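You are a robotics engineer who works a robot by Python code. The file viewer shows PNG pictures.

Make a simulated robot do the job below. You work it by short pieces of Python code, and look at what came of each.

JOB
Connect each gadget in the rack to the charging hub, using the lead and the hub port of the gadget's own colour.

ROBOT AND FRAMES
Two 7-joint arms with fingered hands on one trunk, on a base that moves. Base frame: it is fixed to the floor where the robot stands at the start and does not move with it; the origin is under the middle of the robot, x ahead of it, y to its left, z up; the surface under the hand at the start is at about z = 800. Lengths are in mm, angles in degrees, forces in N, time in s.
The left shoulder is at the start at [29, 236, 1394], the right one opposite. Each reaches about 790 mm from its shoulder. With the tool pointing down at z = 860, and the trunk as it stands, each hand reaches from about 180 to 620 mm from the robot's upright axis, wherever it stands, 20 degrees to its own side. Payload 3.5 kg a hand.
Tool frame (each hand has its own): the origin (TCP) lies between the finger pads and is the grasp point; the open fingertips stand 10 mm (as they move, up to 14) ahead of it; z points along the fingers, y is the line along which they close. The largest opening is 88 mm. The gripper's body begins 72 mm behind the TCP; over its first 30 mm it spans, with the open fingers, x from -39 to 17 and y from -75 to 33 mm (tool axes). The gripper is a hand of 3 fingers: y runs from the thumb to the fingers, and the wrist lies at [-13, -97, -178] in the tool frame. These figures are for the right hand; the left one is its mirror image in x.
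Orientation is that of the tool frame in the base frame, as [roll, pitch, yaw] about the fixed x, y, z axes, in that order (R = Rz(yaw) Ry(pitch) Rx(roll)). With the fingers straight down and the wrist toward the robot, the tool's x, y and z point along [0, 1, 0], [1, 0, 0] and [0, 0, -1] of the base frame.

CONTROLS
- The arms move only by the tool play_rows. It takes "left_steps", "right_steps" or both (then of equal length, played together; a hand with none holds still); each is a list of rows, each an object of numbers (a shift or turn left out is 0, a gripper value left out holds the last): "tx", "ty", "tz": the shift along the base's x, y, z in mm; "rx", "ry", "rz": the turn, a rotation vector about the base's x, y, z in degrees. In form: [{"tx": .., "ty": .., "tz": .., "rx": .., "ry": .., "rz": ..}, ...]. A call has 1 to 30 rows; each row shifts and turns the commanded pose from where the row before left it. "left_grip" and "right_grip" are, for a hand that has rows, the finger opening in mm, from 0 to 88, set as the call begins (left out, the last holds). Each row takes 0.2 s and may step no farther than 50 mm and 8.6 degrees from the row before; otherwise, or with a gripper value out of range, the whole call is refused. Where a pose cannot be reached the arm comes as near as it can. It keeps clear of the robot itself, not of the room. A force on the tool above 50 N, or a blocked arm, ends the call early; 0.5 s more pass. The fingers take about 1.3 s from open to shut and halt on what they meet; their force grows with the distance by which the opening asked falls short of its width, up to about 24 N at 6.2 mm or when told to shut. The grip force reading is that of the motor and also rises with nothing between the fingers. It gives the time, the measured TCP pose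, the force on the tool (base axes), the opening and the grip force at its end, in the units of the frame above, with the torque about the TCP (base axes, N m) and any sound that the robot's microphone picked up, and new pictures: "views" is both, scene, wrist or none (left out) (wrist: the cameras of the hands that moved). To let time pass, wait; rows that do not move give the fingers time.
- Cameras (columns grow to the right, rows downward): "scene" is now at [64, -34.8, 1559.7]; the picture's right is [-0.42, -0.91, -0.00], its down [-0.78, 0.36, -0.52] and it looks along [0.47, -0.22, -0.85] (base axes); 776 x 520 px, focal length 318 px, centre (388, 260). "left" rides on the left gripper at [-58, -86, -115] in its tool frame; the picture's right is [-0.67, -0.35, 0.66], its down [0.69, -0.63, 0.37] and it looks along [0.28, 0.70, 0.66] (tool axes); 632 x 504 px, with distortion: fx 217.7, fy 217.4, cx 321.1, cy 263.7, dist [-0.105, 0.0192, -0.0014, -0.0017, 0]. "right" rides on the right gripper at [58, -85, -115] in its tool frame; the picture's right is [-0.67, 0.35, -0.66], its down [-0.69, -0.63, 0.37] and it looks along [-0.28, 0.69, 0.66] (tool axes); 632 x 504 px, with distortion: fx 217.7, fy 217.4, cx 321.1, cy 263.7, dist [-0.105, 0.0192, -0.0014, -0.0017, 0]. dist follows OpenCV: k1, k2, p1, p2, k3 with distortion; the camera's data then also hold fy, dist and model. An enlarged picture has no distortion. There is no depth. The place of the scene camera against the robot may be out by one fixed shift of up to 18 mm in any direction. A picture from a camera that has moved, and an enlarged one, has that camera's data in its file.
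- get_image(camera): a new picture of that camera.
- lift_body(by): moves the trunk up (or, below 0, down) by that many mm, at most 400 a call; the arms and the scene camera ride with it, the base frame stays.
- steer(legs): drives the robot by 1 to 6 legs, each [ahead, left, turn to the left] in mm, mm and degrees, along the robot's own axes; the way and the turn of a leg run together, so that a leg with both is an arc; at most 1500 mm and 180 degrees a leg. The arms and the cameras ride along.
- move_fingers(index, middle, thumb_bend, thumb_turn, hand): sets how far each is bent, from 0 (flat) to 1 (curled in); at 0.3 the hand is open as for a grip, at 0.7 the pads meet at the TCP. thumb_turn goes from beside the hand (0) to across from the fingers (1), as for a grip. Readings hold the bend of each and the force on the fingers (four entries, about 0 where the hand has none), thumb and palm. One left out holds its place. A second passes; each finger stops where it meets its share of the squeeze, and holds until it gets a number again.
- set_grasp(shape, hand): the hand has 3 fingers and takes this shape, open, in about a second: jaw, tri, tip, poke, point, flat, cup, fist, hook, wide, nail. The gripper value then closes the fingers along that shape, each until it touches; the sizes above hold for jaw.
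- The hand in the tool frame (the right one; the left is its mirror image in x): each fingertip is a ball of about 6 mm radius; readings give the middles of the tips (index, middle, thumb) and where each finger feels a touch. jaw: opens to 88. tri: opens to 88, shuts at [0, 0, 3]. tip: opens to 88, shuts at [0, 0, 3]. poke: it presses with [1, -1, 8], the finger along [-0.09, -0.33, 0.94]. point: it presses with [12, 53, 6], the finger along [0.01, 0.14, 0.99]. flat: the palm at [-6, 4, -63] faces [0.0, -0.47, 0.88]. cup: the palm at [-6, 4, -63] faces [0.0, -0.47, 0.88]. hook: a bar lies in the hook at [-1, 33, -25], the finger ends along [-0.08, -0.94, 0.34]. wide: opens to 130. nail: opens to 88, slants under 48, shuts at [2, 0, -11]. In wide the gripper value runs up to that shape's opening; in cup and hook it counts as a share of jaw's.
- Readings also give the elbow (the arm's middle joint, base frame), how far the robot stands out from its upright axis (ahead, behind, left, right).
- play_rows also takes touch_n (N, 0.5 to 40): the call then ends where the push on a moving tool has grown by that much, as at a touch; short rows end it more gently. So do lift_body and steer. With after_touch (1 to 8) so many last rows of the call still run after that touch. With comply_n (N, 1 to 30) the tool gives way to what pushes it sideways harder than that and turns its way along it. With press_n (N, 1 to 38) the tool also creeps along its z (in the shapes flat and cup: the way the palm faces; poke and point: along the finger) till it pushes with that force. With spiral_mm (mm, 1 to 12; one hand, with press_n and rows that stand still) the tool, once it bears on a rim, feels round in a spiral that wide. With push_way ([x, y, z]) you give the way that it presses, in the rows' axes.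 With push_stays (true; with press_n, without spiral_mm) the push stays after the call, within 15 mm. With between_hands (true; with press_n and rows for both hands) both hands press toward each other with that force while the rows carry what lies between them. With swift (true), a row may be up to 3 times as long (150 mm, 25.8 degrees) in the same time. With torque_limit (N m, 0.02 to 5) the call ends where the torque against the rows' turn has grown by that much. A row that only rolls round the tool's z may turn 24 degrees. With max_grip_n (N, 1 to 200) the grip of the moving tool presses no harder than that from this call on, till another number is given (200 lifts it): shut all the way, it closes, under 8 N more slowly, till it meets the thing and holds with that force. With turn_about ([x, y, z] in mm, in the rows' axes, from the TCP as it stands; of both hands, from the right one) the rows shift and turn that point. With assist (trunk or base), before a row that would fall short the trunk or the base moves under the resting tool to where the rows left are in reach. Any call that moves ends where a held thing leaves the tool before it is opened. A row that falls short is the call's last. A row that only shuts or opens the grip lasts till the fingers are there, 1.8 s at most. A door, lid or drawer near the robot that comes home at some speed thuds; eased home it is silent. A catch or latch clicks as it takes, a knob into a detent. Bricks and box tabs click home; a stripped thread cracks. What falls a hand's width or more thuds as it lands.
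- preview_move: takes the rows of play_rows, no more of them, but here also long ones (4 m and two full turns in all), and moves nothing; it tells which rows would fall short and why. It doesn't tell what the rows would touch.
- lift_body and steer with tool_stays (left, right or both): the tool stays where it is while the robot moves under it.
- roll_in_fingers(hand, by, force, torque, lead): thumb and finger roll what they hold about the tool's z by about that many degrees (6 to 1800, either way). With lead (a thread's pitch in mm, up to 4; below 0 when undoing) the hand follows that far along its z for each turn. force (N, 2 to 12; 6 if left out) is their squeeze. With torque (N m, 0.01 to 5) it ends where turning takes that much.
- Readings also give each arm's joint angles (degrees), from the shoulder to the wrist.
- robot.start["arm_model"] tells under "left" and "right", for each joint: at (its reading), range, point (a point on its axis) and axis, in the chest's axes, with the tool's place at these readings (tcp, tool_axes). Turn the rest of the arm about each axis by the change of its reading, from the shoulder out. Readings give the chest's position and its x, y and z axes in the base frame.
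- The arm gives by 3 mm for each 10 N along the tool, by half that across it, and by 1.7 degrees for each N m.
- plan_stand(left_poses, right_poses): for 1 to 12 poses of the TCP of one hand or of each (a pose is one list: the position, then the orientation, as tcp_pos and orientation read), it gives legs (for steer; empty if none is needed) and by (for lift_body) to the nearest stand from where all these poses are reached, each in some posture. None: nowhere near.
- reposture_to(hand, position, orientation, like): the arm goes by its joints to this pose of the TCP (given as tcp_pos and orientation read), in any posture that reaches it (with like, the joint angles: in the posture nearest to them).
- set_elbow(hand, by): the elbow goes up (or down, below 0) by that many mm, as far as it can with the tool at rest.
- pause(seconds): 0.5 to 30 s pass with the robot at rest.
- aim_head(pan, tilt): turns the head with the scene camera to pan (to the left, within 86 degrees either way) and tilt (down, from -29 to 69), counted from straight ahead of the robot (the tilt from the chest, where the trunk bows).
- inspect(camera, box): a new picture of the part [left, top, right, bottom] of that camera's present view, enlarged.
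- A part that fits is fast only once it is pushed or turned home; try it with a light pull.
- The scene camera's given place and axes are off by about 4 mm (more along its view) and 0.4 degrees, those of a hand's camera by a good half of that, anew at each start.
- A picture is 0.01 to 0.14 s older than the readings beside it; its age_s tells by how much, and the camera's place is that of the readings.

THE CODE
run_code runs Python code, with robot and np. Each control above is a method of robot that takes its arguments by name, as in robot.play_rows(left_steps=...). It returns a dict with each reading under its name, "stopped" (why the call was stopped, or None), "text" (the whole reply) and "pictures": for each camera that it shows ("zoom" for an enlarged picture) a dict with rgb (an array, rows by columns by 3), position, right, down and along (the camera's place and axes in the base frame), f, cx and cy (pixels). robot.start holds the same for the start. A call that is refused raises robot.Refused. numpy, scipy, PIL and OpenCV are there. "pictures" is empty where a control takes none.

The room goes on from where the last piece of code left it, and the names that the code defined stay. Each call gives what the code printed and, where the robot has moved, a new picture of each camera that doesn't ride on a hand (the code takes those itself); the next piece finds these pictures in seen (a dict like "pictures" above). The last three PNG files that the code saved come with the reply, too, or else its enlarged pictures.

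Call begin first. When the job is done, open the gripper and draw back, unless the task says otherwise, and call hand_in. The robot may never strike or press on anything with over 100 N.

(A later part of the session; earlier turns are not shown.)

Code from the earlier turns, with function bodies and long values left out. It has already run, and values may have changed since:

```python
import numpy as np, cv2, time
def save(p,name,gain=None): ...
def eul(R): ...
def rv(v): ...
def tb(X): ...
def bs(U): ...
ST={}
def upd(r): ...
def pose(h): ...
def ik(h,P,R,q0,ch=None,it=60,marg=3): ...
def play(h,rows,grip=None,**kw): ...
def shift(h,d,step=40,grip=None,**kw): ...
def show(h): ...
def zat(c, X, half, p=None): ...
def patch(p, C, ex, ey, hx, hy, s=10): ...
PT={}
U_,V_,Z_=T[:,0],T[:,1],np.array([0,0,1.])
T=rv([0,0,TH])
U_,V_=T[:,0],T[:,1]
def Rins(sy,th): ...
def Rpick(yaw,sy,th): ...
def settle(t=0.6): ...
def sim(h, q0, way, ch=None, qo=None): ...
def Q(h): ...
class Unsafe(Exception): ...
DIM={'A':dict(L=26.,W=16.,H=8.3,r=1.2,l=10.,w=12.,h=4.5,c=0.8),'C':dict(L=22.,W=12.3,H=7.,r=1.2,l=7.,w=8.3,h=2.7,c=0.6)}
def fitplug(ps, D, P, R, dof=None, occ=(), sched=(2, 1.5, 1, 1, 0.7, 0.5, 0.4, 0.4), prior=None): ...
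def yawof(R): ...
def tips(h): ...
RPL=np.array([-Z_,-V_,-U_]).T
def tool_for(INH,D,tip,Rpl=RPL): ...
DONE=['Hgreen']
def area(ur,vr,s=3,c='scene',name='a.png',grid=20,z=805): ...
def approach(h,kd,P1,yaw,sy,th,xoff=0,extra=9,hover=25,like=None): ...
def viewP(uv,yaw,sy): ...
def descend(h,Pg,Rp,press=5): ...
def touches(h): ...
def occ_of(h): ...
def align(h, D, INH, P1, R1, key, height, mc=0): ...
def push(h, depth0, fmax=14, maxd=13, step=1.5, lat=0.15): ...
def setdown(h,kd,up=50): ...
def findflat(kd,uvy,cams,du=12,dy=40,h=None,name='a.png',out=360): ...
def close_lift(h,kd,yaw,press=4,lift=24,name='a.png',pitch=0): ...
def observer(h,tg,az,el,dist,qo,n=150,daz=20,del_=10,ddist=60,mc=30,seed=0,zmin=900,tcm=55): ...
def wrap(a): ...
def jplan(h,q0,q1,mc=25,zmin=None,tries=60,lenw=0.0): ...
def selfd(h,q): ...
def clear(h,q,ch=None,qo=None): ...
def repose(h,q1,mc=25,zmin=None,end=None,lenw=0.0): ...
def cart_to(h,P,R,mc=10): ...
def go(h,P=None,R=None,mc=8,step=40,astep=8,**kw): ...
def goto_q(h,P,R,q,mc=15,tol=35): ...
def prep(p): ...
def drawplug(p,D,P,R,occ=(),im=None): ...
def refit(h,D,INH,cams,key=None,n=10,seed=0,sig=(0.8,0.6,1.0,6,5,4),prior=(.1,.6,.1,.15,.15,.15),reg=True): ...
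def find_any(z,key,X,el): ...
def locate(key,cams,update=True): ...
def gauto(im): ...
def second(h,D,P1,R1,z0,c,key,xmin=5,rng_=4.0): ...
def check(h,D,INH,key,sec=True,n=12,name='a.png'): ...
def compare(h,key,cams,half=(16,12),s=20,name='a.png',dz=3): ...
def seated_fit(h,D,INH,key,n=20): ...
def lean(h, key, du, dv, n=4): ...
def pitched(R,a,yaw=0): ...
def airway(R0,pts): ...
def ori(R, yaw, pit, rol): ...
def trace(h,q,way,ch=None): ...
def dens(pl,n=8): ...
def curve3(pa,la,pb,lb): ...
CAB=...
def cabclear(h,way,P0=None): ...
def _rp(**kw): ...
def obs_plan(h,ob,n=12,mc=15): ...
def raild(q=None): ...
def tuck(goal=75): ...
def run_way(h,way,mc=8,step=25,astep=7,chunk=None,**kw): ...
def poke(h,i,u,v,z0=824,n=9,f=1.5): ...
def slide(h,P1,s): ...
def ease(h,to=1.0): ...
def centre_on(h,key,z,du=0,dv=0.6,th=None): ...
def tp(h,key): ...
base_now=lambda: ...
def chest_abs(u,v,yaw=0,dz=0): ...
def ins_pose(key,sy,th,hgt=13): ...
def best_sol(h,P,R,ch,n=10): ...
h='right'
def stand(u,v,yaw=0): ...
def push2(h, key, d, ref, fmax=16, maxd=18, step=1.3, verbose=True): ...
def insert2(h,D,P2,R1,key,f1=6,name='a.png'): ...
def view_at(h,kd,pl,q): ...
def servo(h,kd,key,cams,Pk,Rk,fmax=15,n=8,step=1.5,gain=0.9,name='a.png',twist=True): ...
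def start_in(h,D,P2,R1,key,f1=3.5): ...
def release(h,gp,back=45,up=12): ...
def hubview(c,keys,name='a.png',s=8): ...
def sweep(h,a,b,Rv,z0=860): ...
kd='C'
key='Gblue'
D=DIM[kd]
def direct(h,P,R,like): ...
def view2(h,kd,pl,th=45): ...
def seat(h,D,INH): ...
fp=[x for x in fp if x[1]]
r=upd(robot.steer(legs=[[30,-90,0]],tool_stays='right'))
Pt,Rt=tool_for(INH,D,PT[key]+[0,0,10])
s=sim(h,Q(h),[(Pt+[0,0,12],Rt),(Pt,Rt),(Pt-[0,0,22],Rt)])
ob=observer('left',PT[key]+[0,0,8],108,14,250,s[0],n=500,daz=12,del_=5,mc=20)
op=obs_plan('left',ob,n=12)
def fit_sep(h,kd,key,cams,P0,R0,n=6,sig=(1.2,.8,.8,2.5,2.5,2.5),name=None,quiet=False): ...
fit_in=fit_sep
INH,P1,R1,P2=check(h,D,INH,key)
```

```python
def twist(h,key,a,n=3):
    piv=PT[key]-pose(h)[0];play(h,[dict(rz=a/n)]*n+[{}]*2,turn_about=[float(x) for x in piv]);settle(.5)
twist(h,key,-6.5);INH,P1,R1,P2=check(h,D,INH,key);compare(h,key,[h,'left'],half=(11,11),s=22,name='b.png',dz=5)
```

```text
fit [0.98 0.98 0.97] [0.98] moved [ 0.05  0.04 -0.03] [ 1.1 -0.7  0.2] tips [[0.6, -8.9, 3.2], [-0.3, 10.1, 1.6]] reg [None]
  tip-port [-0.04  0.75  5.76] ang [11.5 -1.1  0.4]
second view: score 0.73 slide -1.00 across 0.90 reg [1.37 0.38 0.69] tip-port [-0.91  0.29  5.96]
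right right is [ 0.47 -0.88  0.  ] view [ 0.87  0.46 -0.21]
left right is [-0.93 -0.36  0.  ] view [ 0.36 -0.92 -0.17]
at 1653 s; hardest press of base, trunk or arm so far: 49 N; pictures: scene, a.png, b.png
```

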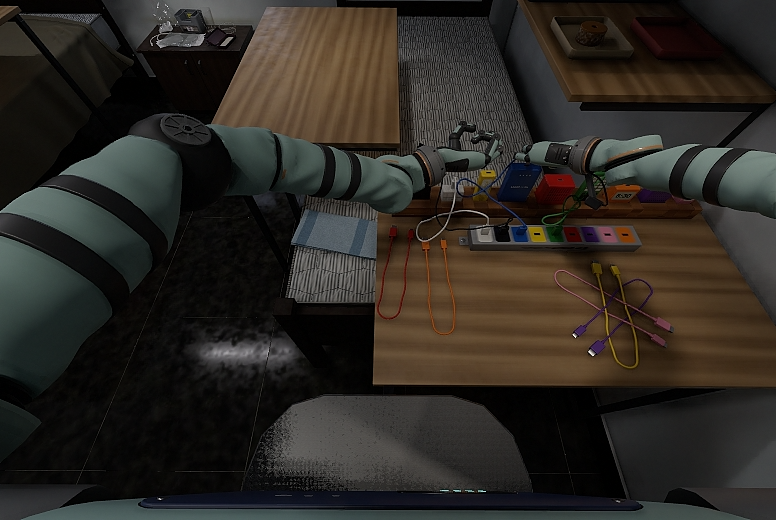

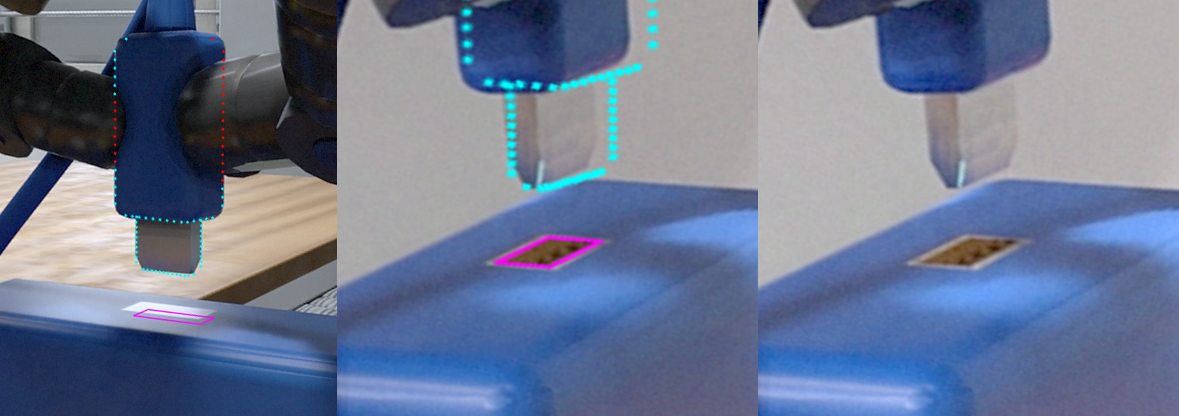

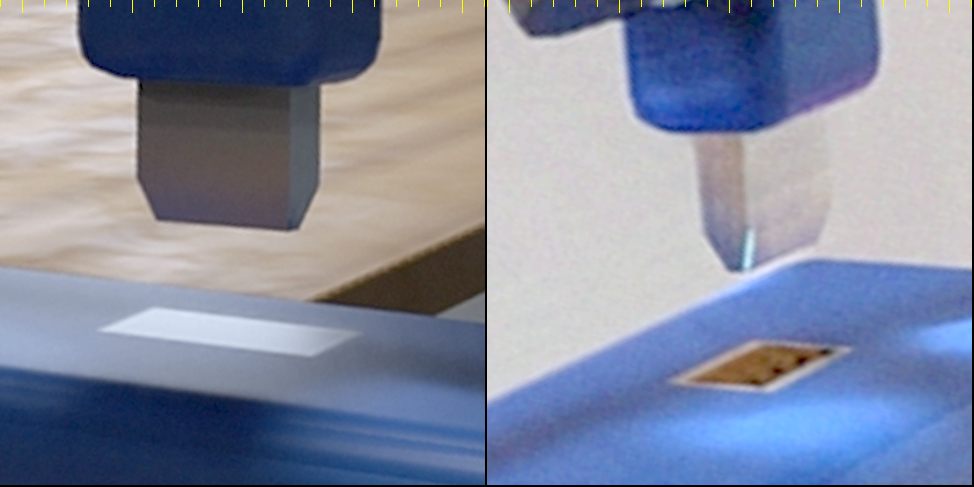

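```python
twist(h,key,6);compare(h,key,[h,'left'],half=(11,11),s=22,name='b.png',dz=5)
```

```text
right right is [ 0.56 -0.83  0.  ] view [ 0.81  0.55 -0.2 ]
left right is [-0.93 -0.36  0.  ] view [ 0.36 -0.92 -0.17]
at 1654 s; hardest press of base, trunk or arm so far: 49 N; pictures: scene, b.png
```

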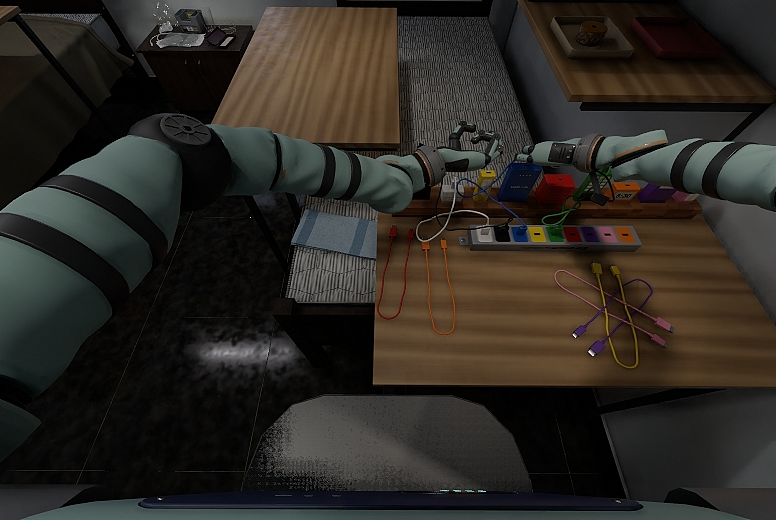

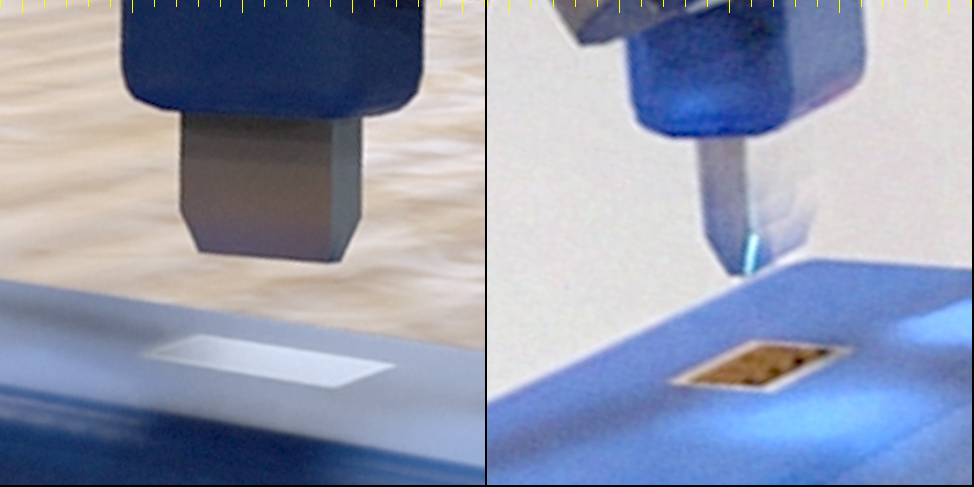

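```python
shift(h,[0,0,-2.2],step=1.1);d,sn=push(h,2.5,fmax=3.5,step=1.2,maxd=5,lat=0.15)
Pk,Rk,sn=servo(h,kd,key,[h,'left'],PT[key]+[0,0,16.5],RPL,fmax=12,n=7,twist=False,step=1.3)
```

```text
1.3:[-0.4, -0.1, 0.3] 0.1:[0.6, -0.3, 1.1] -1.1:[0.1, -0.1, 1.6] -2.3:[-0.4, -0.6, 2.0] -3.5:[0.5, -0.7, 3.7] [] w 4.7 22.3
in port: scores [0.92, 0.91] seen [2.0, -5.8] lean u 5.6 v 1.4 twist 4.9 depth -1.9
    F [ 0.8 -0.7  5.2] tips [[-0.3, 9.0, 15.0], [-0.9, -10.3, 15.7]] []
in port: scores [0.98, 0.91] seen [0.8, -3.5] lean u 3.2 v 1.1 twist 3.1 depth -0.8
    F [-0.  -0.9  5.7] tips [[-0.9, 8.9, 14.6], [-1.5, -10.4, 14.9]] []
in port: scores [0.99, 0.8] seen [-1.2, -4.1] lean u 2.7 v 3.3 twist 3.6 depth -1.6
    F [0.  0.  6.3] tips [[-0.8, 6.9, 14.8], [-1.4, -12.5, 14.2]] []
in port: scores [1.0, 0.74] seen [0.0, 0.2] lean u -0.3 v -0.2 twist 4.7 depth -2.9
    F [ 1.2 -0.1  8.5] tips [[-1.9, 7.7, 13.5], [-2.5, -11.7, 12.9]] []
in port: scores [1.0, 0.71] seen [-0.3, -7.3] lean u 5.4 v 3.8 twist 1.1 depth -2.5
    F [ 0.6 -1.1  9.4] tips [[-1.7, 8.4, 13.0], [-2.2, -11.1, 13.7]] []
in port: scores [0.9, 0.8] seen [0.5, -5.3] lean u 4.5 v 2.3 twist -0.2 depth -1.6
    F [-0.1 -0.7  9.8] tips [[-2.3, 7.5, 10.7], [-2.8, -12.0, 10.8]] []
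in port: scores [0.78, 0.61] seen [0.3, -6.4] lean u 4.4 v 2.4 twist -4.9 depth -3.2
    F [ 0.8 -0.6  8.1] tips [[-3.0, 6.9, 10.8], [-3.5, -12.7, 10.5]] ['heard: snap']
in port: scores [0.6, 0.61] seen [-0.6, -4.6] lean u 3.4 v 2.9 twist -2.3 depth -2.7
at 1668 s; hardest press of base, trunk or arm so far: 49 N; pictures: scene, a.png
```

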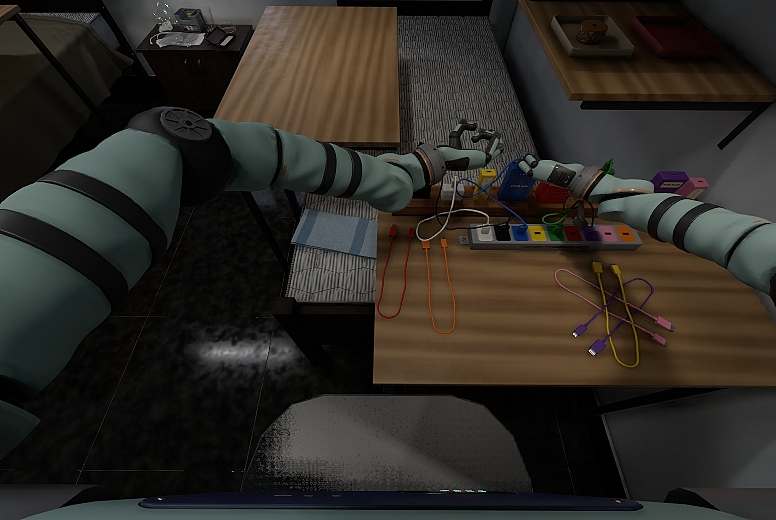

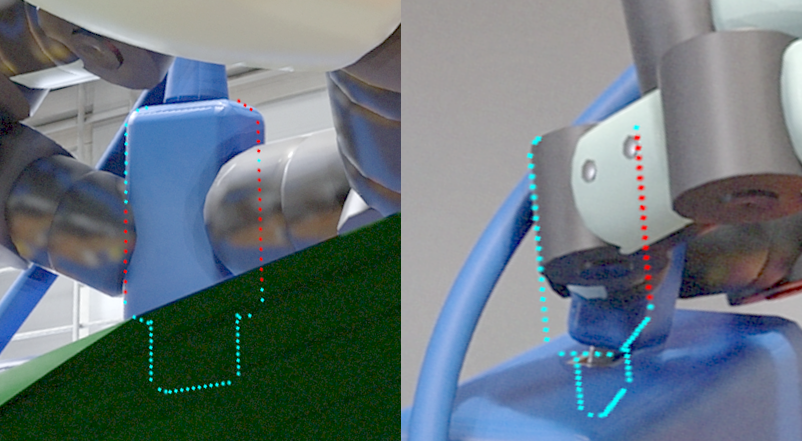

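```python
show(h);print(clear(h,Q(h)))
r=lean(h,key,7,2,n=5);print(tp(h,key));r=lean(h,key,6,2,n=5);print(tp(h,key))
compare(h,key,[h,'left'],half=(17,17),s=14,dz=11)
```

```text
right tb [768.72  12.36 944.5 ] z [ 0.93  0.13 -0.34] y [-0.02  0.95  0.3 ] F [0.7, 0.0, 7.3] w 4.6 ff [24.7, 0.0, 0.1, 0.0, 22.9, 0.0] q [ 51.  55. -72.  58.  18.  44. -29.] elb [ 360. -133. 1134.]
(19.657106226659877, 'thumb-Gblue')
lean [ 0.5  -0.64  6.68] []
[[-2.1, 7.3, 10.4], [-2.6, -12.3, 10.7]]
lean [1.02 0.52 6.9 ] []
[[-1.1, 7.1, 9.9], [-1.5, -12.4, 11.0]]
right right is [ 0.55 -0.84  0.  ] view [0.84 0.54 0.07]
left right is [-0.93 -0.36  0.  ] view [ 0.36 -0.92 -0.15]
at 1672 s; hardest press of base, trunk or arm so far: 49 N; pictures: scene, a.png
```

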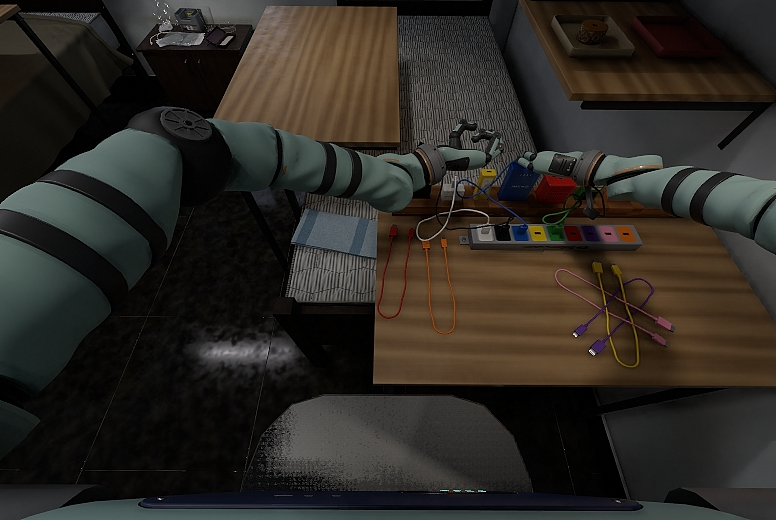

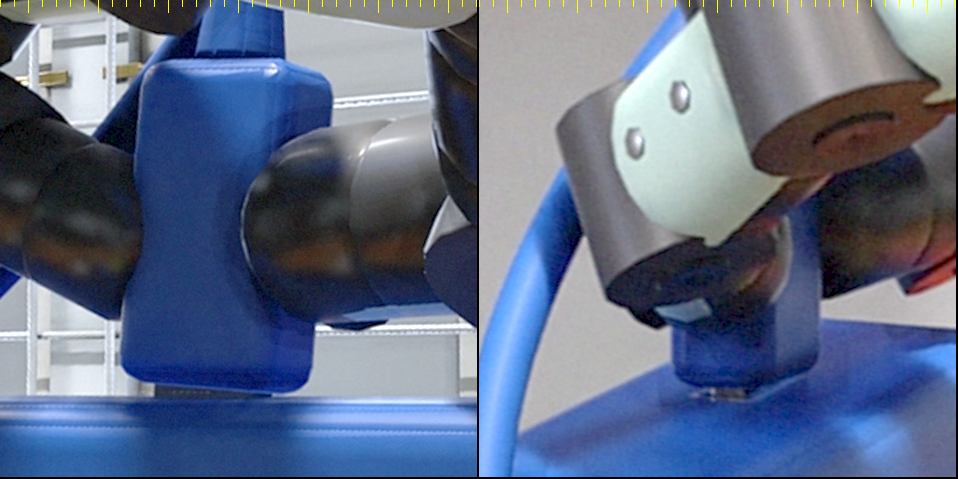

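```python
r=lean(h,key,0,5,n=5);d,sn=push(h,0,fmax=11,maxd=2.5,step=1,lat=0);compare(h,key,[h,'left'],half=(17,17),s=14,dz=11,name='b.png')
release(h,20,back=45,up=15);DONE.append(key);compare(h,key,[h,'left'],half=(20,20),s=11,dz=13);show(h)
```

```text
lean [1.06 1.5  6.41] []
-1.0:[1.0, 0.9, 7.5] -2.0:[0.9, 1.2, 9.5] -3.0:[1.0, 1.0, 10.0] [] w 4.1 24.5
right right is [ 0.55 -0.84  0.  ] view [0.83 0.55 0.02]
left right is [-0.93 -0.36  0.  ] view [ 0.36 -0.92 -0.15]
home 12.27 []
eased 4.58
open F [0.09 0.02 0.7 ] [0.1, 0.0, 0.0, 0.1, 0.0, 0.0]
[]
right right is [ 0.47 -0.88  0.  ] view [ 0.87  0.46 -0.2 ]
left right is [-0.93 -0.36  0.  ] view [ 0.36 -0.92 -0.15]
right tb [732.72  10.51 983.5 ] z [ 0.83  0.05 -0.56] y [0.04 0.99 0.15] F [-0.4, 0.0, -0.4] w 21.4 ff [0.0, 0.0, 0.1, 0.1, 0.1, 0.1] q [ 63.  71. -84.  82.  17.  22.  -6.] elb [ 347. -171. 1218.]
at 1684 s; hardest press of base, trunk or arm so far: 49 N; pictures: scene, b.png, a.png
```

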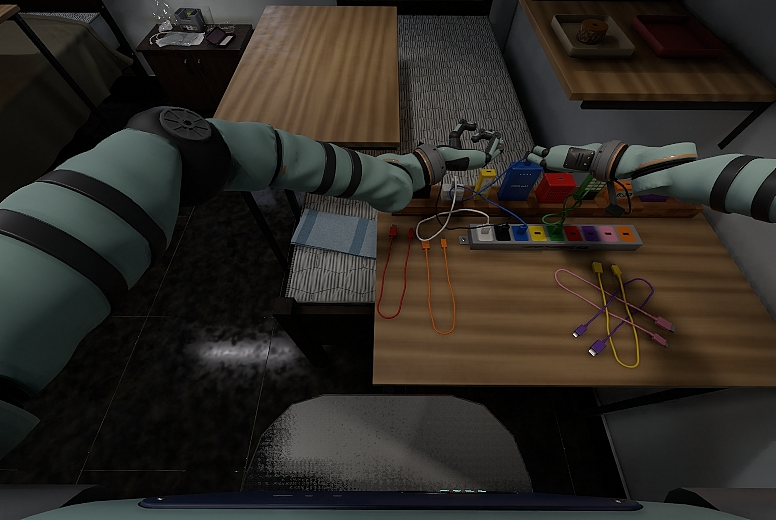

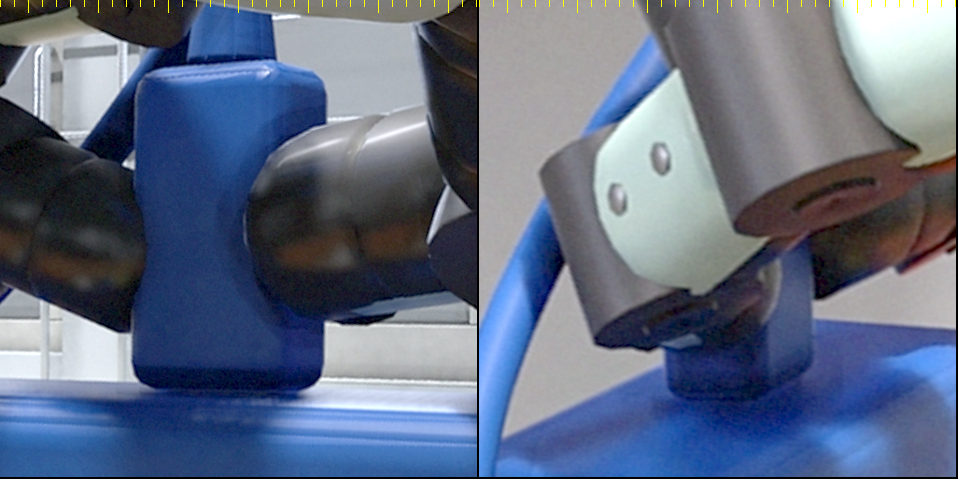

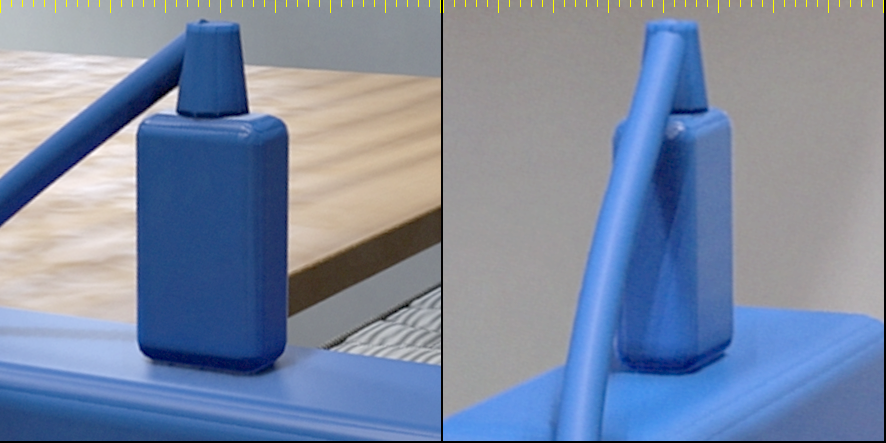

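```python
Pl,Rl=pose('left');go('left',Pl+bs([-110,130,0]),Rl)
def low_elbow(z=1050):
    for i in range(4):
        e=ST['right_elbow'][2]
        if e<z: break
        r=upd(robot.set_elbow(hand='right',by=-min(120,e-z+30)));print(r['stopped'],Q('right').round(),tb(ST['right_elbow']).round())
Ph,Rh=pose(h);go(h,Ph+bs([-90,0,25]),Rh,step=20);go(h,bs([600,-40,1000]),Rpick(-110,1,90),step=25,astep=7);low_elbow()
upd(robot.set_grasp(shape='tip',hand='right'));play(h,[{}]*3,grip=24)
stand(40,130,0);save(zat('scene',bs([690,60,880]),130),'a.png')
Pb,Rb=findflat('A',(452,-240,-130),['scene'],name='b.png');srcA=(*tb(Pb)[:2],yawof(Rb))
Rv=Rpick(srcA[2],1,90);trace(h,Q(h),[(bs([460,-235,900]),Rv),(bs([452,-240,810]),Rv),(bs([452,-240,870]),Rv),(bs([430,-340,960]),Rv)])
```

```text
None [  22.   35.    2.  116.   62. -124.   76.] [ 279.  -92. 1016.]
base [ 39.59 130.39] -0.09999999999999787 None
found A [ 453.6  -239.93] -130.3 [0.59 0.59 0.59]
[ 460. -235.  900.] True (49, 'cam-forearm') 26 [   7.   30.   -2.  117.   40. -114.   89.]
[ 452. -240.  810.] True (45, 'thumb-table') 30 [  2.  32. -10. 106.  27. -92.  87.]
[ 452. -240.  870.] True (62, 'cam-forearm') 29 [   3.   31.   -5.  115.   36. -106.   88.]
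[ 430. -340.  960.] True (46, 'fore-rail') 25 [   1.   42.   15.  119.   58. -113.   80.]
at 1699 s; hardest press of base, trunk or arm so far: 49 N; pictures: scene, a.png, b.png
```

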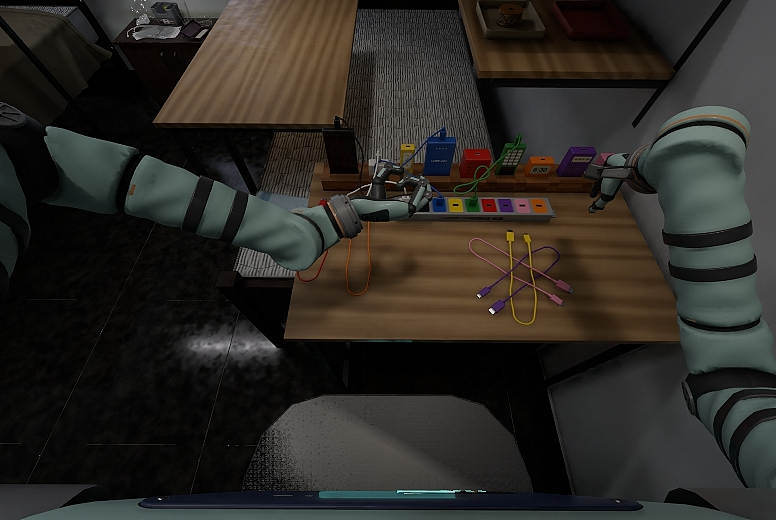

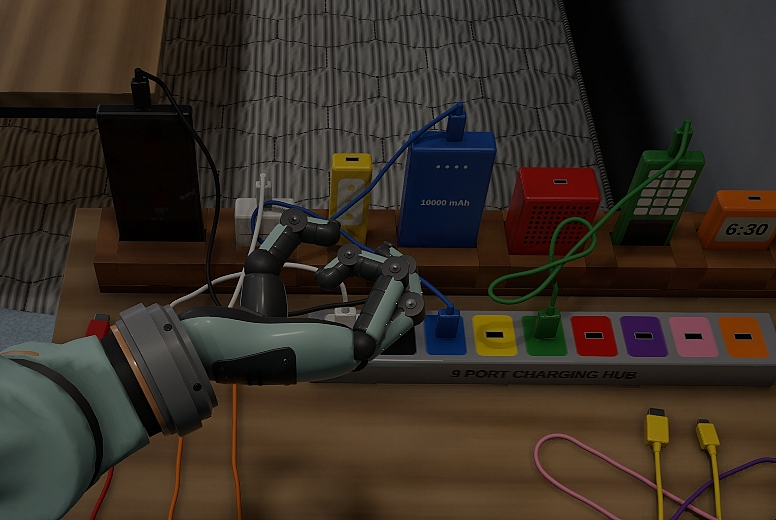

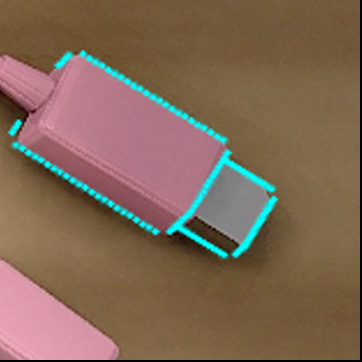

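```python
def pinch90(h,kd,src,sy,xoff=0,extra=8,name='a.png'):
    Rv=Rpick(src[2],sy,90);go(h,bs([src[0],src[1],900]),Rv,step=25,mc=-3);go(h,viewP(src[:2],src[2],sy)+[0,0,8],Rv,step=15,mc=-3);settle(.5)
    P1,R1=findflat(kd,src,[h],du=6,dy=15,h=h,name='b.png')
    if np.hypot(*(tb(P1)[:2]-src[:2]))>7 or abs(wrap(yawof(R1)-src[2]))>14: raise Unsafe('plug elsewhere')
    Pg,Rp=approach(h,kd,P1,yawof(R1),sy,90,xoff=xoff,extra=extra);descend(h,Pg,Rp,press=5)
    if (tips(h)@T)[[0,2],2].max()>810.3: touches(h);raise Unsafe('finger high')
    return close_lift(h,kd,yawof(R1),press=6,lift=18,name=name),yawof(R1)
INH,y0=pinch90(h,'A',srcA,1,xoff=0,extra=7);print(raild())
```

```text
found A [ 453.17 -237.08] -127.7 [0.77 0.77 0.77]
STOP stopped in row 9 (right hand): the force on the tool changed by as much as was asked; the commanded pose now lies on the row's line, as far along as the tool got
tips [ 463.34 -244.75  807.08  443.7  -228.96  807.73] F [ 0.24 -0.09  3.55] [9.8, 0.0, 0.1, 0.1, 6.7, 0.1]
closed [ 462.88 -243.84  807.11  442.56 -228.92  808.3 ] 19.5 [14.6, 0.1, 0.1, 0.0, 9.4, 0.0]
fit [1. 1. 1.] [0.99] moved [ 2.52  1.51 -0.17] [-4.   4.1  1.8] tips [[-2.5, 11.2, 0.1], [-2.7, -11.7, 0.8]] reg []
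 w 14.9 20.1
121.67930796693764
at 1717 s; hardest press of base, trunk or arm so far: 49 N; pictures: scene, b.png, a.png
```

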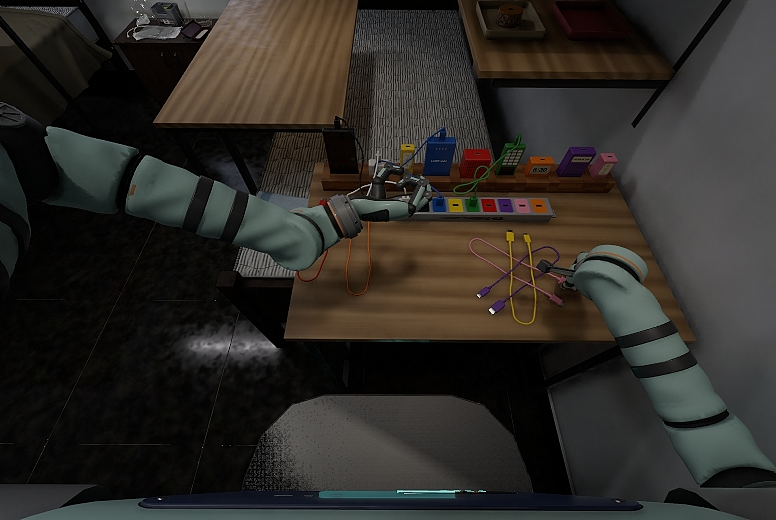

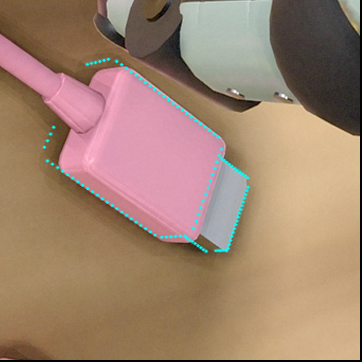

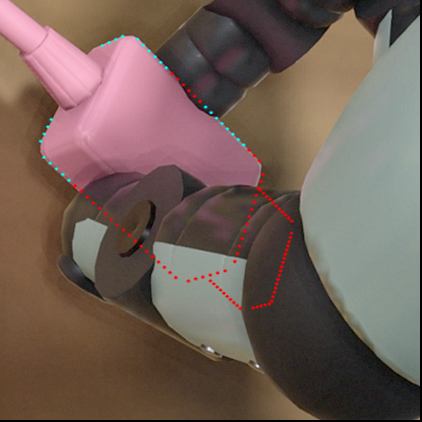

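```python
R0=pose(h)[1];print(ST['right_fingertips'],ST['right_touch'])
way=[(bs([440,-270,870]),R0),(bs([430,-320,960]),R0),(bs([470,-330,1060]),R0)];trace(h,Q(h),way)
run_way(h,way[:2],step=8,astep=5,mc=20);area((340,640),(-340,-20),s=2.2,name='b.png')
run_way(h,way[2:],step=8,astep=5,mc=20);area((340,640),(-340,-20),s=2.2)
```

```text
[[1.2, 12.3, 3.4], [-7.0, -1.7, -49.2], [0.5, -10.5, 1.1]] [[1.1, 9.2, 2.0], None, [-0.3, -8.2, 0.6]]
[ 440. -270.  870.] True (62, 'cam-forearm') 29 [  -0.   37.   -2.  115.   39. -100.   83.]
[ 430. -320.  960.] True (41, 'elbow-rail') 23 [   1.   44.   12.  121.   59. -113.   83.]
[ 470. -330. 1060.] True (6, 'elbow-rail') 24 [  17.   51.   14.  116.   79. -133.   93.]
Traceback (most recent call last):
  File "code283", line 4, in <module>
    run_way(h,way[2:],step=8,astep=5,mc=20);area((340,640),(-340,-20),s=2.2)
    ~~~~~~~^^^^^^^^^^^^^^^^^^^^^^^^^^^^^^^^
  File "code184", line 15, in run_way
    if not ok or w[0]<mc: raise Unsafe(str((ok,w,q.round())))
                          ^^^^^^^^^^^^^^^^^^^^^^^^^^^^^^^^^^^
Unsafe: (True, (5.098629814323218, 'elbow-rail'), array([  17.,   52.,   14.,  116.,   80., -134.,   93.]))
at 1724 s; hardest press of base, trunk or arm so far: 49 N; pictures: scene, b.png
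```

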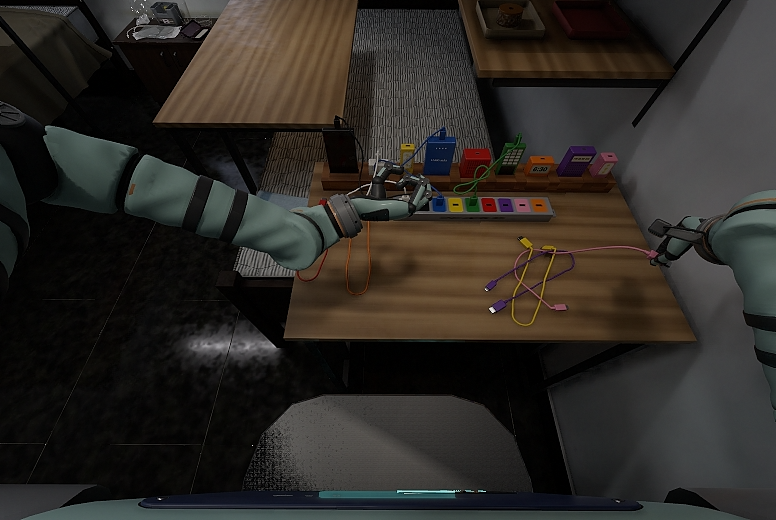

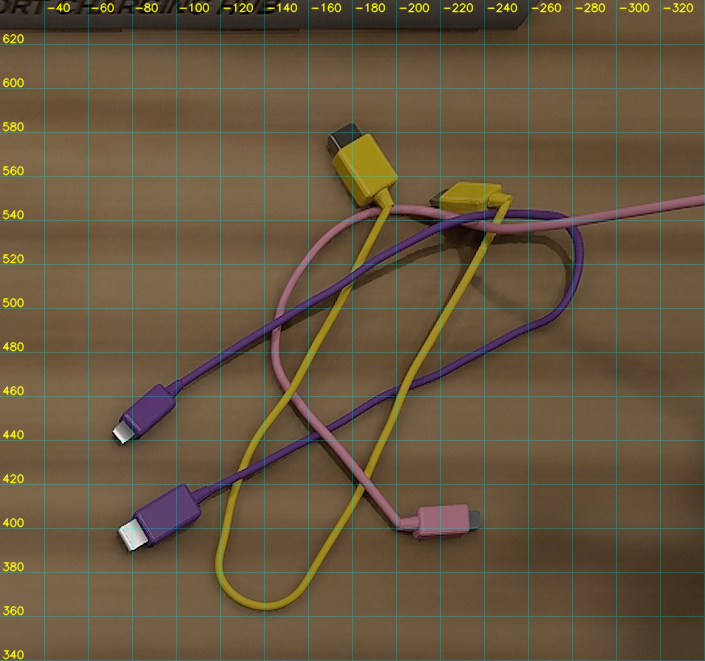

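```python
go(h,bs([500,-320,950]),R0,step=8,mc=20)
r=upd(robot.steer(legs=[[65,0,0]],tool_stays='right'));print(r['stopped'],base_now(),raild())
way=[(bs([600,-385,950]),rv(Z_*15)@R0),(bs([670,-385,965]),rv(Z_*25)@R0)];q=trace(h,Q(h),way)
way2=[(bs([540,-310,900]),rv(Z_*60)@R0),(bs([540,-300,860]),rv(Z_*105)@R0),(bs([590,-305,835]),rv(Z_*108)@R0)];trace(h,q,way2)
```

```text
tuck 67 [  91. -296. 1003.]
None [105.38 133.01] 71.34531394915678
[ 600. -385.  950.] True (12, 'fore-rail') 31 [ 18.  46.  12.  88.  58. -90.  44.]
[ 670. -385.  965.] True (14, 'fore-rail') 65 [ 33.  46.   6.  68.  62. -83.  26.]
[ 540. -310.  900.] True (5, 'fore-rail') 49 [  5.  45.  12.  95.  85. -83.  -2.]
[ 540. -300.  860.] True (-10, 'cam-forearm') 52 [  18.   46.    4.   69.  112. -103.  -47.]
[ 590. -305.  835.] True (-7, 'cam-forearm') 42 [  34.   42.    1.   44.  106. -103.  -62.]
at 1732 s; hardest press of base, trunk or arm so far: 49 N; pictures: scene
```

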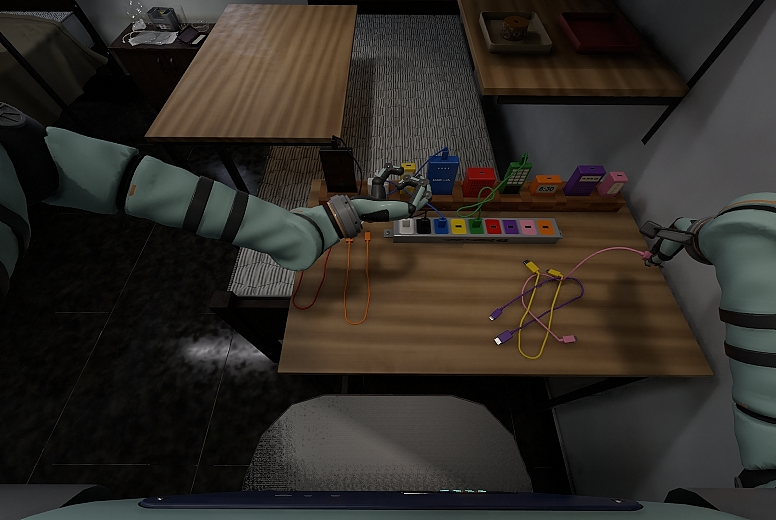

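```python
for st in((130,190,0),(140,170,0)):
    ch=chest_abs(*st);q,ok=ik(h,*pose(h),Q(h),ch);print(st,ok)
    way=[(bs([590,-390,950]),rv(Z_*-15)@R0),(bs([640,-380,965]),rv(Z_*-15)@R0)];q=trace(h,q,way,ch)
    way2=[(bs([540,-280,900]),rv(Z_*50)@R0),(bs([540,-280,860]),rv(Z_*100)@R0),(bs([588,-295,835]),rv(Z_*108)@R0)];trace(h,q,way2,ch)
```

```text
(130, 190, 0) True
[ 590. -390.  950.] True (53, 'cam-forearm') 36 [  17.   44.   16.   87.   47. -101.   71.]
[ 640. -380.  965.] True (56, 'cam-forearm') 61 [  28.   44.   11.   78.   44. -100.   71.]
[ 540. -280.  900.] True (28, 'cam-forearm') 45 [ -1.  48.  14.  99.  81. -78.   6.]
[ 540. -280.  860.] True (-7, 'cam-forearm') 49 [ 13.  50.   6.  70. 114. -99. -49.]
[ 588. -295.  835.] True (-5, 'cam-forearm') 36 [  33.   46.    1.   38.  111. -105.  -68.]
(140, 170, 0) True
[ 590. -390.  950.] True (53, 'cam-forearm') 31 [  15.   42.   16.   93.   47. -105.   75.]
[ 640. -380.  965.] True (56, 'cam-forearm') 55 [  25.   42.   12.   84.   45. -105.   75.]
[ 540. -280.  900.] True (30, 'cam-forearm') 40 [ -4.  47.  13. 104.  79. -78.  10.]
[ 540. -280.  860.] True (-6, 'cam-forearm') 44 [  9.  50.   5.  77. 114. -96. -46.]
[ 588. -295.  835.] True (-6, 'cam-forearm') 48 [  27.   47.   -0.   50.  113. -103.  -62.]
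at 1732 s; hardest press of base, trunk or arm so far: 49 N; pictures: none, as the robot has not moved
```

```python
r=upd(robot.steer(legs=[[30,45,0]],tool_stays='right'));print(r['stopped'],base_now(),raild())
run_way(h,way,step=8,astep=4,mc=20);settle(.5);area((340,660),(-420,-20),s=2.2);print(raild())
```

```text
stopped in leg 1: the robot was blocked (the scanner: something stands in the base's way); the commanded pose is now the measured one [119.45 155.29] 77.56351151657023
78.11863862440592
at 1744 s; hardest press of base, trunk or arm so far: 49 N; pictures: scene, a.png
```

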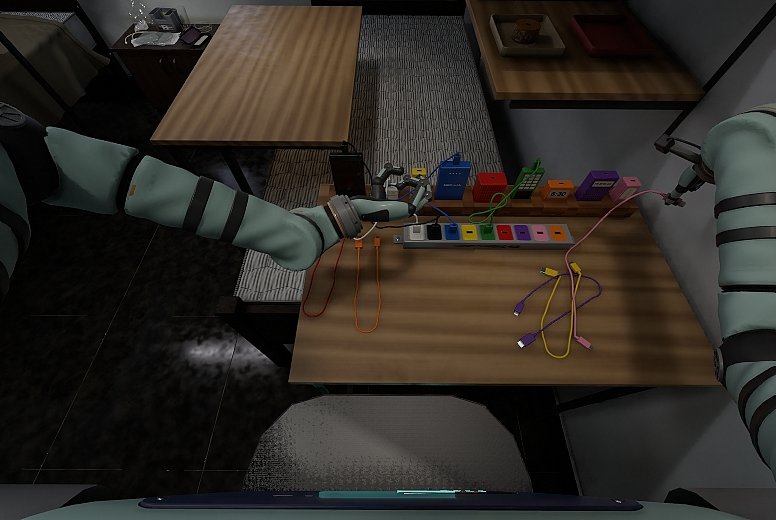

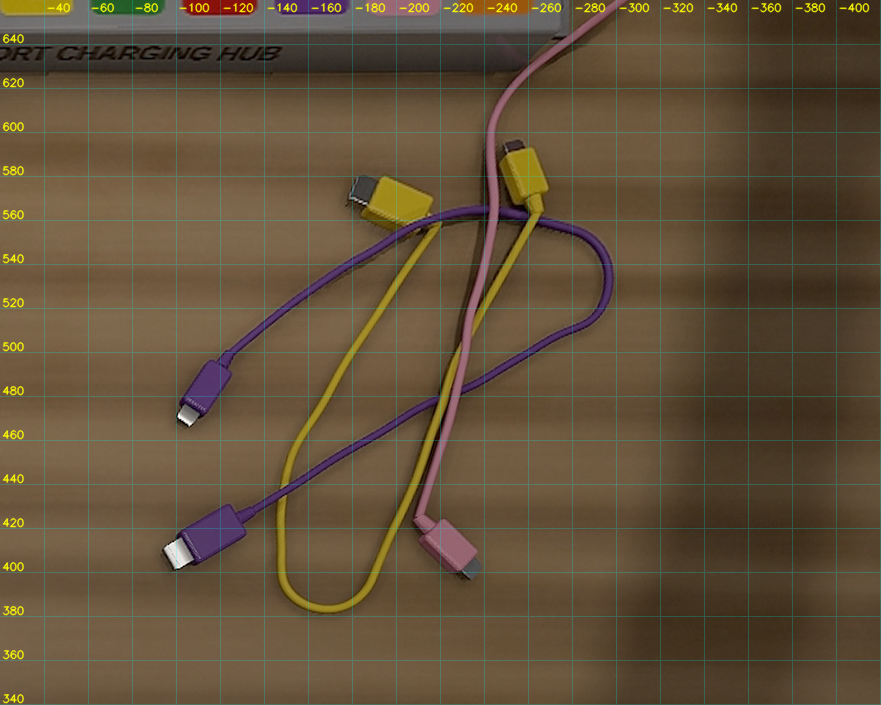

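```python
way2=[(bs([560,-320,910]),rv(Z_*35)@R0),(bs([545,-300,865]),rv(Z_*95)@R0),(bs([596,-316,835]),rv(Z_*106)@R0)];trace(h,Q(h),way2)
run_way(h,way2,step=10,astep=4,mc=-9);print(raild());show(h)
setdown(h,'A',up=60);settle(.6);area((440,700),(-460,-160),s=3,c=h)
```

```text
[ 560. -320.  910.] True (28, 'fore-rail') 45 [  3.  46.  12.  99.  69. -81.  25.]
[ 545. -300.  865.] True (-5, 'cam-forearm') 47 [ 13.  49.   5.  74. 111. -95. -43.]
[ 596. -316.  835.] True (-5, 'cam-forearm') 37 [  34.   45.   -0.   39.  109. -102.  -65.]
tuck 61 [ 209. -278. 1016.]
tuck 63 [ 197. -275. 1009.]
63.2501689686882
right tb [ 593.24 -316.5   835.  ] z [-0. -0. -1.] y [ 0.37  0.93 -0.  ] F [0.0, 0.2, 0.1] w 14.2 ff [21.3, 0.0, 0.0, 0.1, 21.3, 0.1] q [  34.   41.   11.   41.  102. -108.  -63.] elb [ 324. -265. 1065.]
STOP stopped in row 8 (right hand): the force on the tool changed by as much as was asked; the commanded pose now lies on the row's line, as far along as the tool got
at 1770 s; hardest press of base, trunk or arm so far: 49 N; pictures: scene, a.png
```

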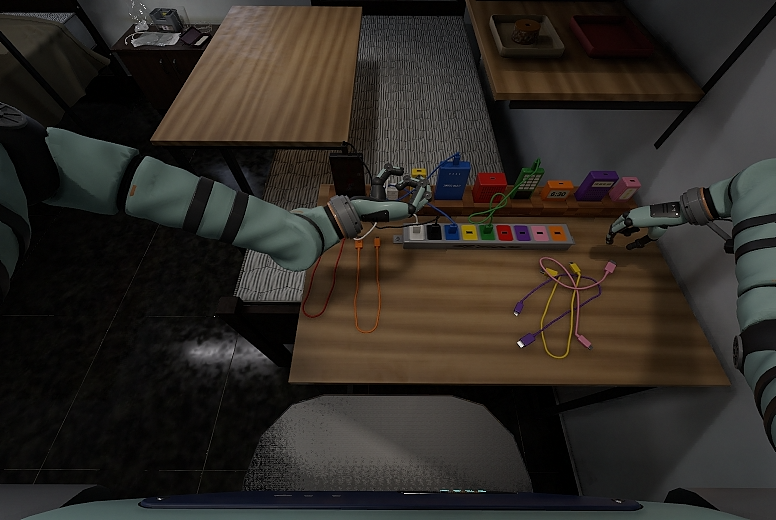

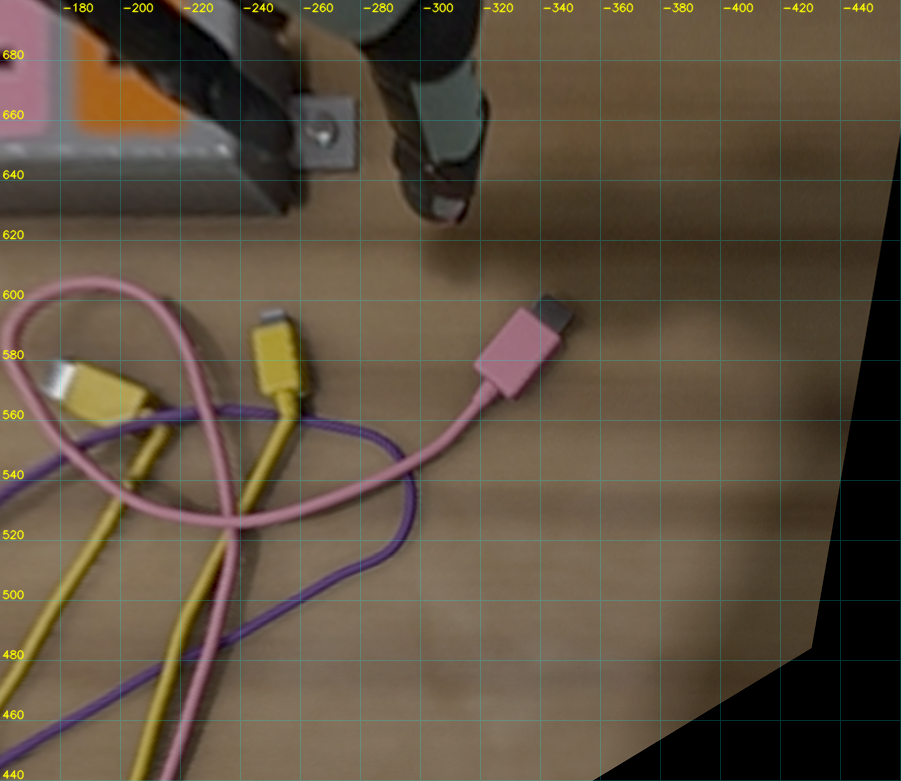

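```python
import inspect as _i, time
area((340,720),(-400,60),2.4,'scene','a.png')
show('right'); show('left'); print(base_now())
```

```text
right tb [ 592.6  -314.29  880.9 ] z [-0. -0. -1.] y [ 0.37  0.93 -0.  ] F [-0.6, 0.1, 0.0] w 26.8 ff [0.1, 0.0, 0.0, 0.1, 0.0, 0.0] q [  31.   44.   11.   53.  108. -115.  -51.] elb [ 309. -280. 1070.]
left tb [ 602.83  119.77 1065.8 ] z [ 0.87 -0.42  0.25] y [-0.42 -0.9  -0.08] F [-0.2, 0.7, 0.4] w 20.2 ff [0.1, 0.0, 0.0, 0.0, 0.1, 0.0] q [  81.   43. -109.  107.   88.   59. -144.] elb [ 444.  507. 1220.]
[121.84 155.67]
at 1770 s; hardest press of base, trunk or arm so far: 49 N; pictures: a.png
```

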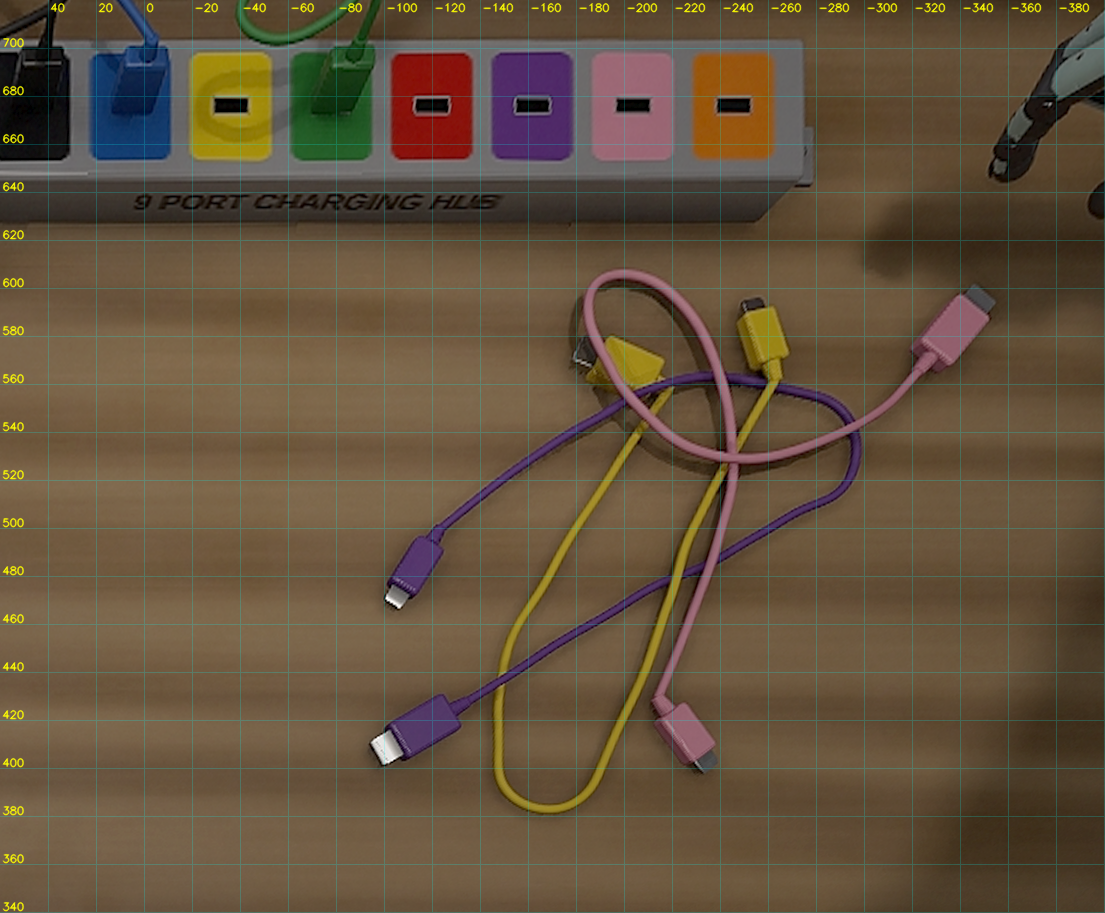

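```python
print(DIM, RPL@np.eye(3), T, list(CAB), {k:tb(v).round(1) for k,v in PT.items()})
for sy in (1,-1):
    for nm,R in (('ins',Rins(sy,45)),('pick0',Rpick(0,sy,45)),('pick90',Rpick(0,sy,90))): print(nm,sy,(T.T@R).T.round(2).tolist())
print((T.T@RPL).T.round(2))
```

```text
{'A': {'L': 26.0, 'W': 16.0, 'H': 9.0, 'r': 1.2, 'l': 9.0, 'w': 12.0, 'h': 4.5, 'c': 0.8}, 'C': {'L': 22.0, 'W': 12.0, 'H': 8.0, 'r': 1.2, 'l': 7.0, 'w': 8.3, 'h': 2.7, 'c': 0.6}, 'E': {'L': 22.0, 'W': 8.0, 'H': 12.0, 'r': 1.2, 'l': 7.0, 'w': 2.7, 'h': 8.3, 'c': 0.6}} [[ 0.   -0.28 -0.96]
 [ 0.   -0.96  0.28]
 [-1.    0.    0.  ]] [[ 0.96  0.28  0.  ]
 [-0.28  0.96 -0.  ]
 [-0.    0.    1.  ]] ['black', 'green', 'white'] {'Hwhite': array([656.4,  92.6, 831. ]), 'Hblack': array([656.3,  52.6, 831.1]), 'Hblue': array([656.5,  12.5, 831.1]), 'Hyellow': array([656.5, -27.5, 831.1]), 'Hgreen': array([656.5, -67.6, 831. ]), 'Hred': array([ 656.6, -107.7,  831. ]), 'Hpurple': array([ 656.7, -147.8,  831. ]), 'Hpink': array([ 656.7, -187.9,  830.9]), 'Horange': array([ 656.7, -228. ,  831.1]), 'Gblack': array([760.6, 247.1, 961.6]), 'Gwhite': array([761.5, 158.1, 869.2]), 'Gyellow': array([761.5,  89.4, 916.4]), 'Gblue': array([761.7,  12.5, 936.3]), 'Gred': array([761.9, -79.5, 896. ]), 'Ggreen': array([ 761.9, -162.5,  922.9]), 'Gorange': array([ 761.9, -242.4,  881. ]), 'Gpurple': array([ 761.6, -327.1,  911.4]), 'Gpink': array([ 762.1, -401.3,  890.8])}
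ins 1 [[-0.71, -0.0, -0.71], [-0.0, 1.0, 0.0], [0.71, 0.0, -0.71]]
pick0 1 [[-0.71, -0.0, -0.71], [-0.0, 1.0, 0.0], [0.71, 0.0, -0.71]]
pick90 1 [[-1.0, 0.0, -0.0], [-0.0, 1.0, 0.0], [0.0, 0.0, -1.0]]
ins -1 [[0.71, 0.0, 0.71], [0.0, -1.0, -0.0], [0.71, 0.0, -0.71]]
pick0 -1 [[0.71, 0.0, 0.71], [0.0, -1.0, -0.0], [0.71, 0.0, -0.71]]
pick90 -1 [[1.0, -0.0, 0.0], [0.0, -1.0, -0.0], [0.0, 0.0, -1.0]]
[[ 0.  0. -1.]
 [-0. -1.  0.]
 [-1. -0.  0.]]
at 1770 s; hardest press of base, trunk or arm so far: 49 N; pictures: none, as the robot has not moved
```

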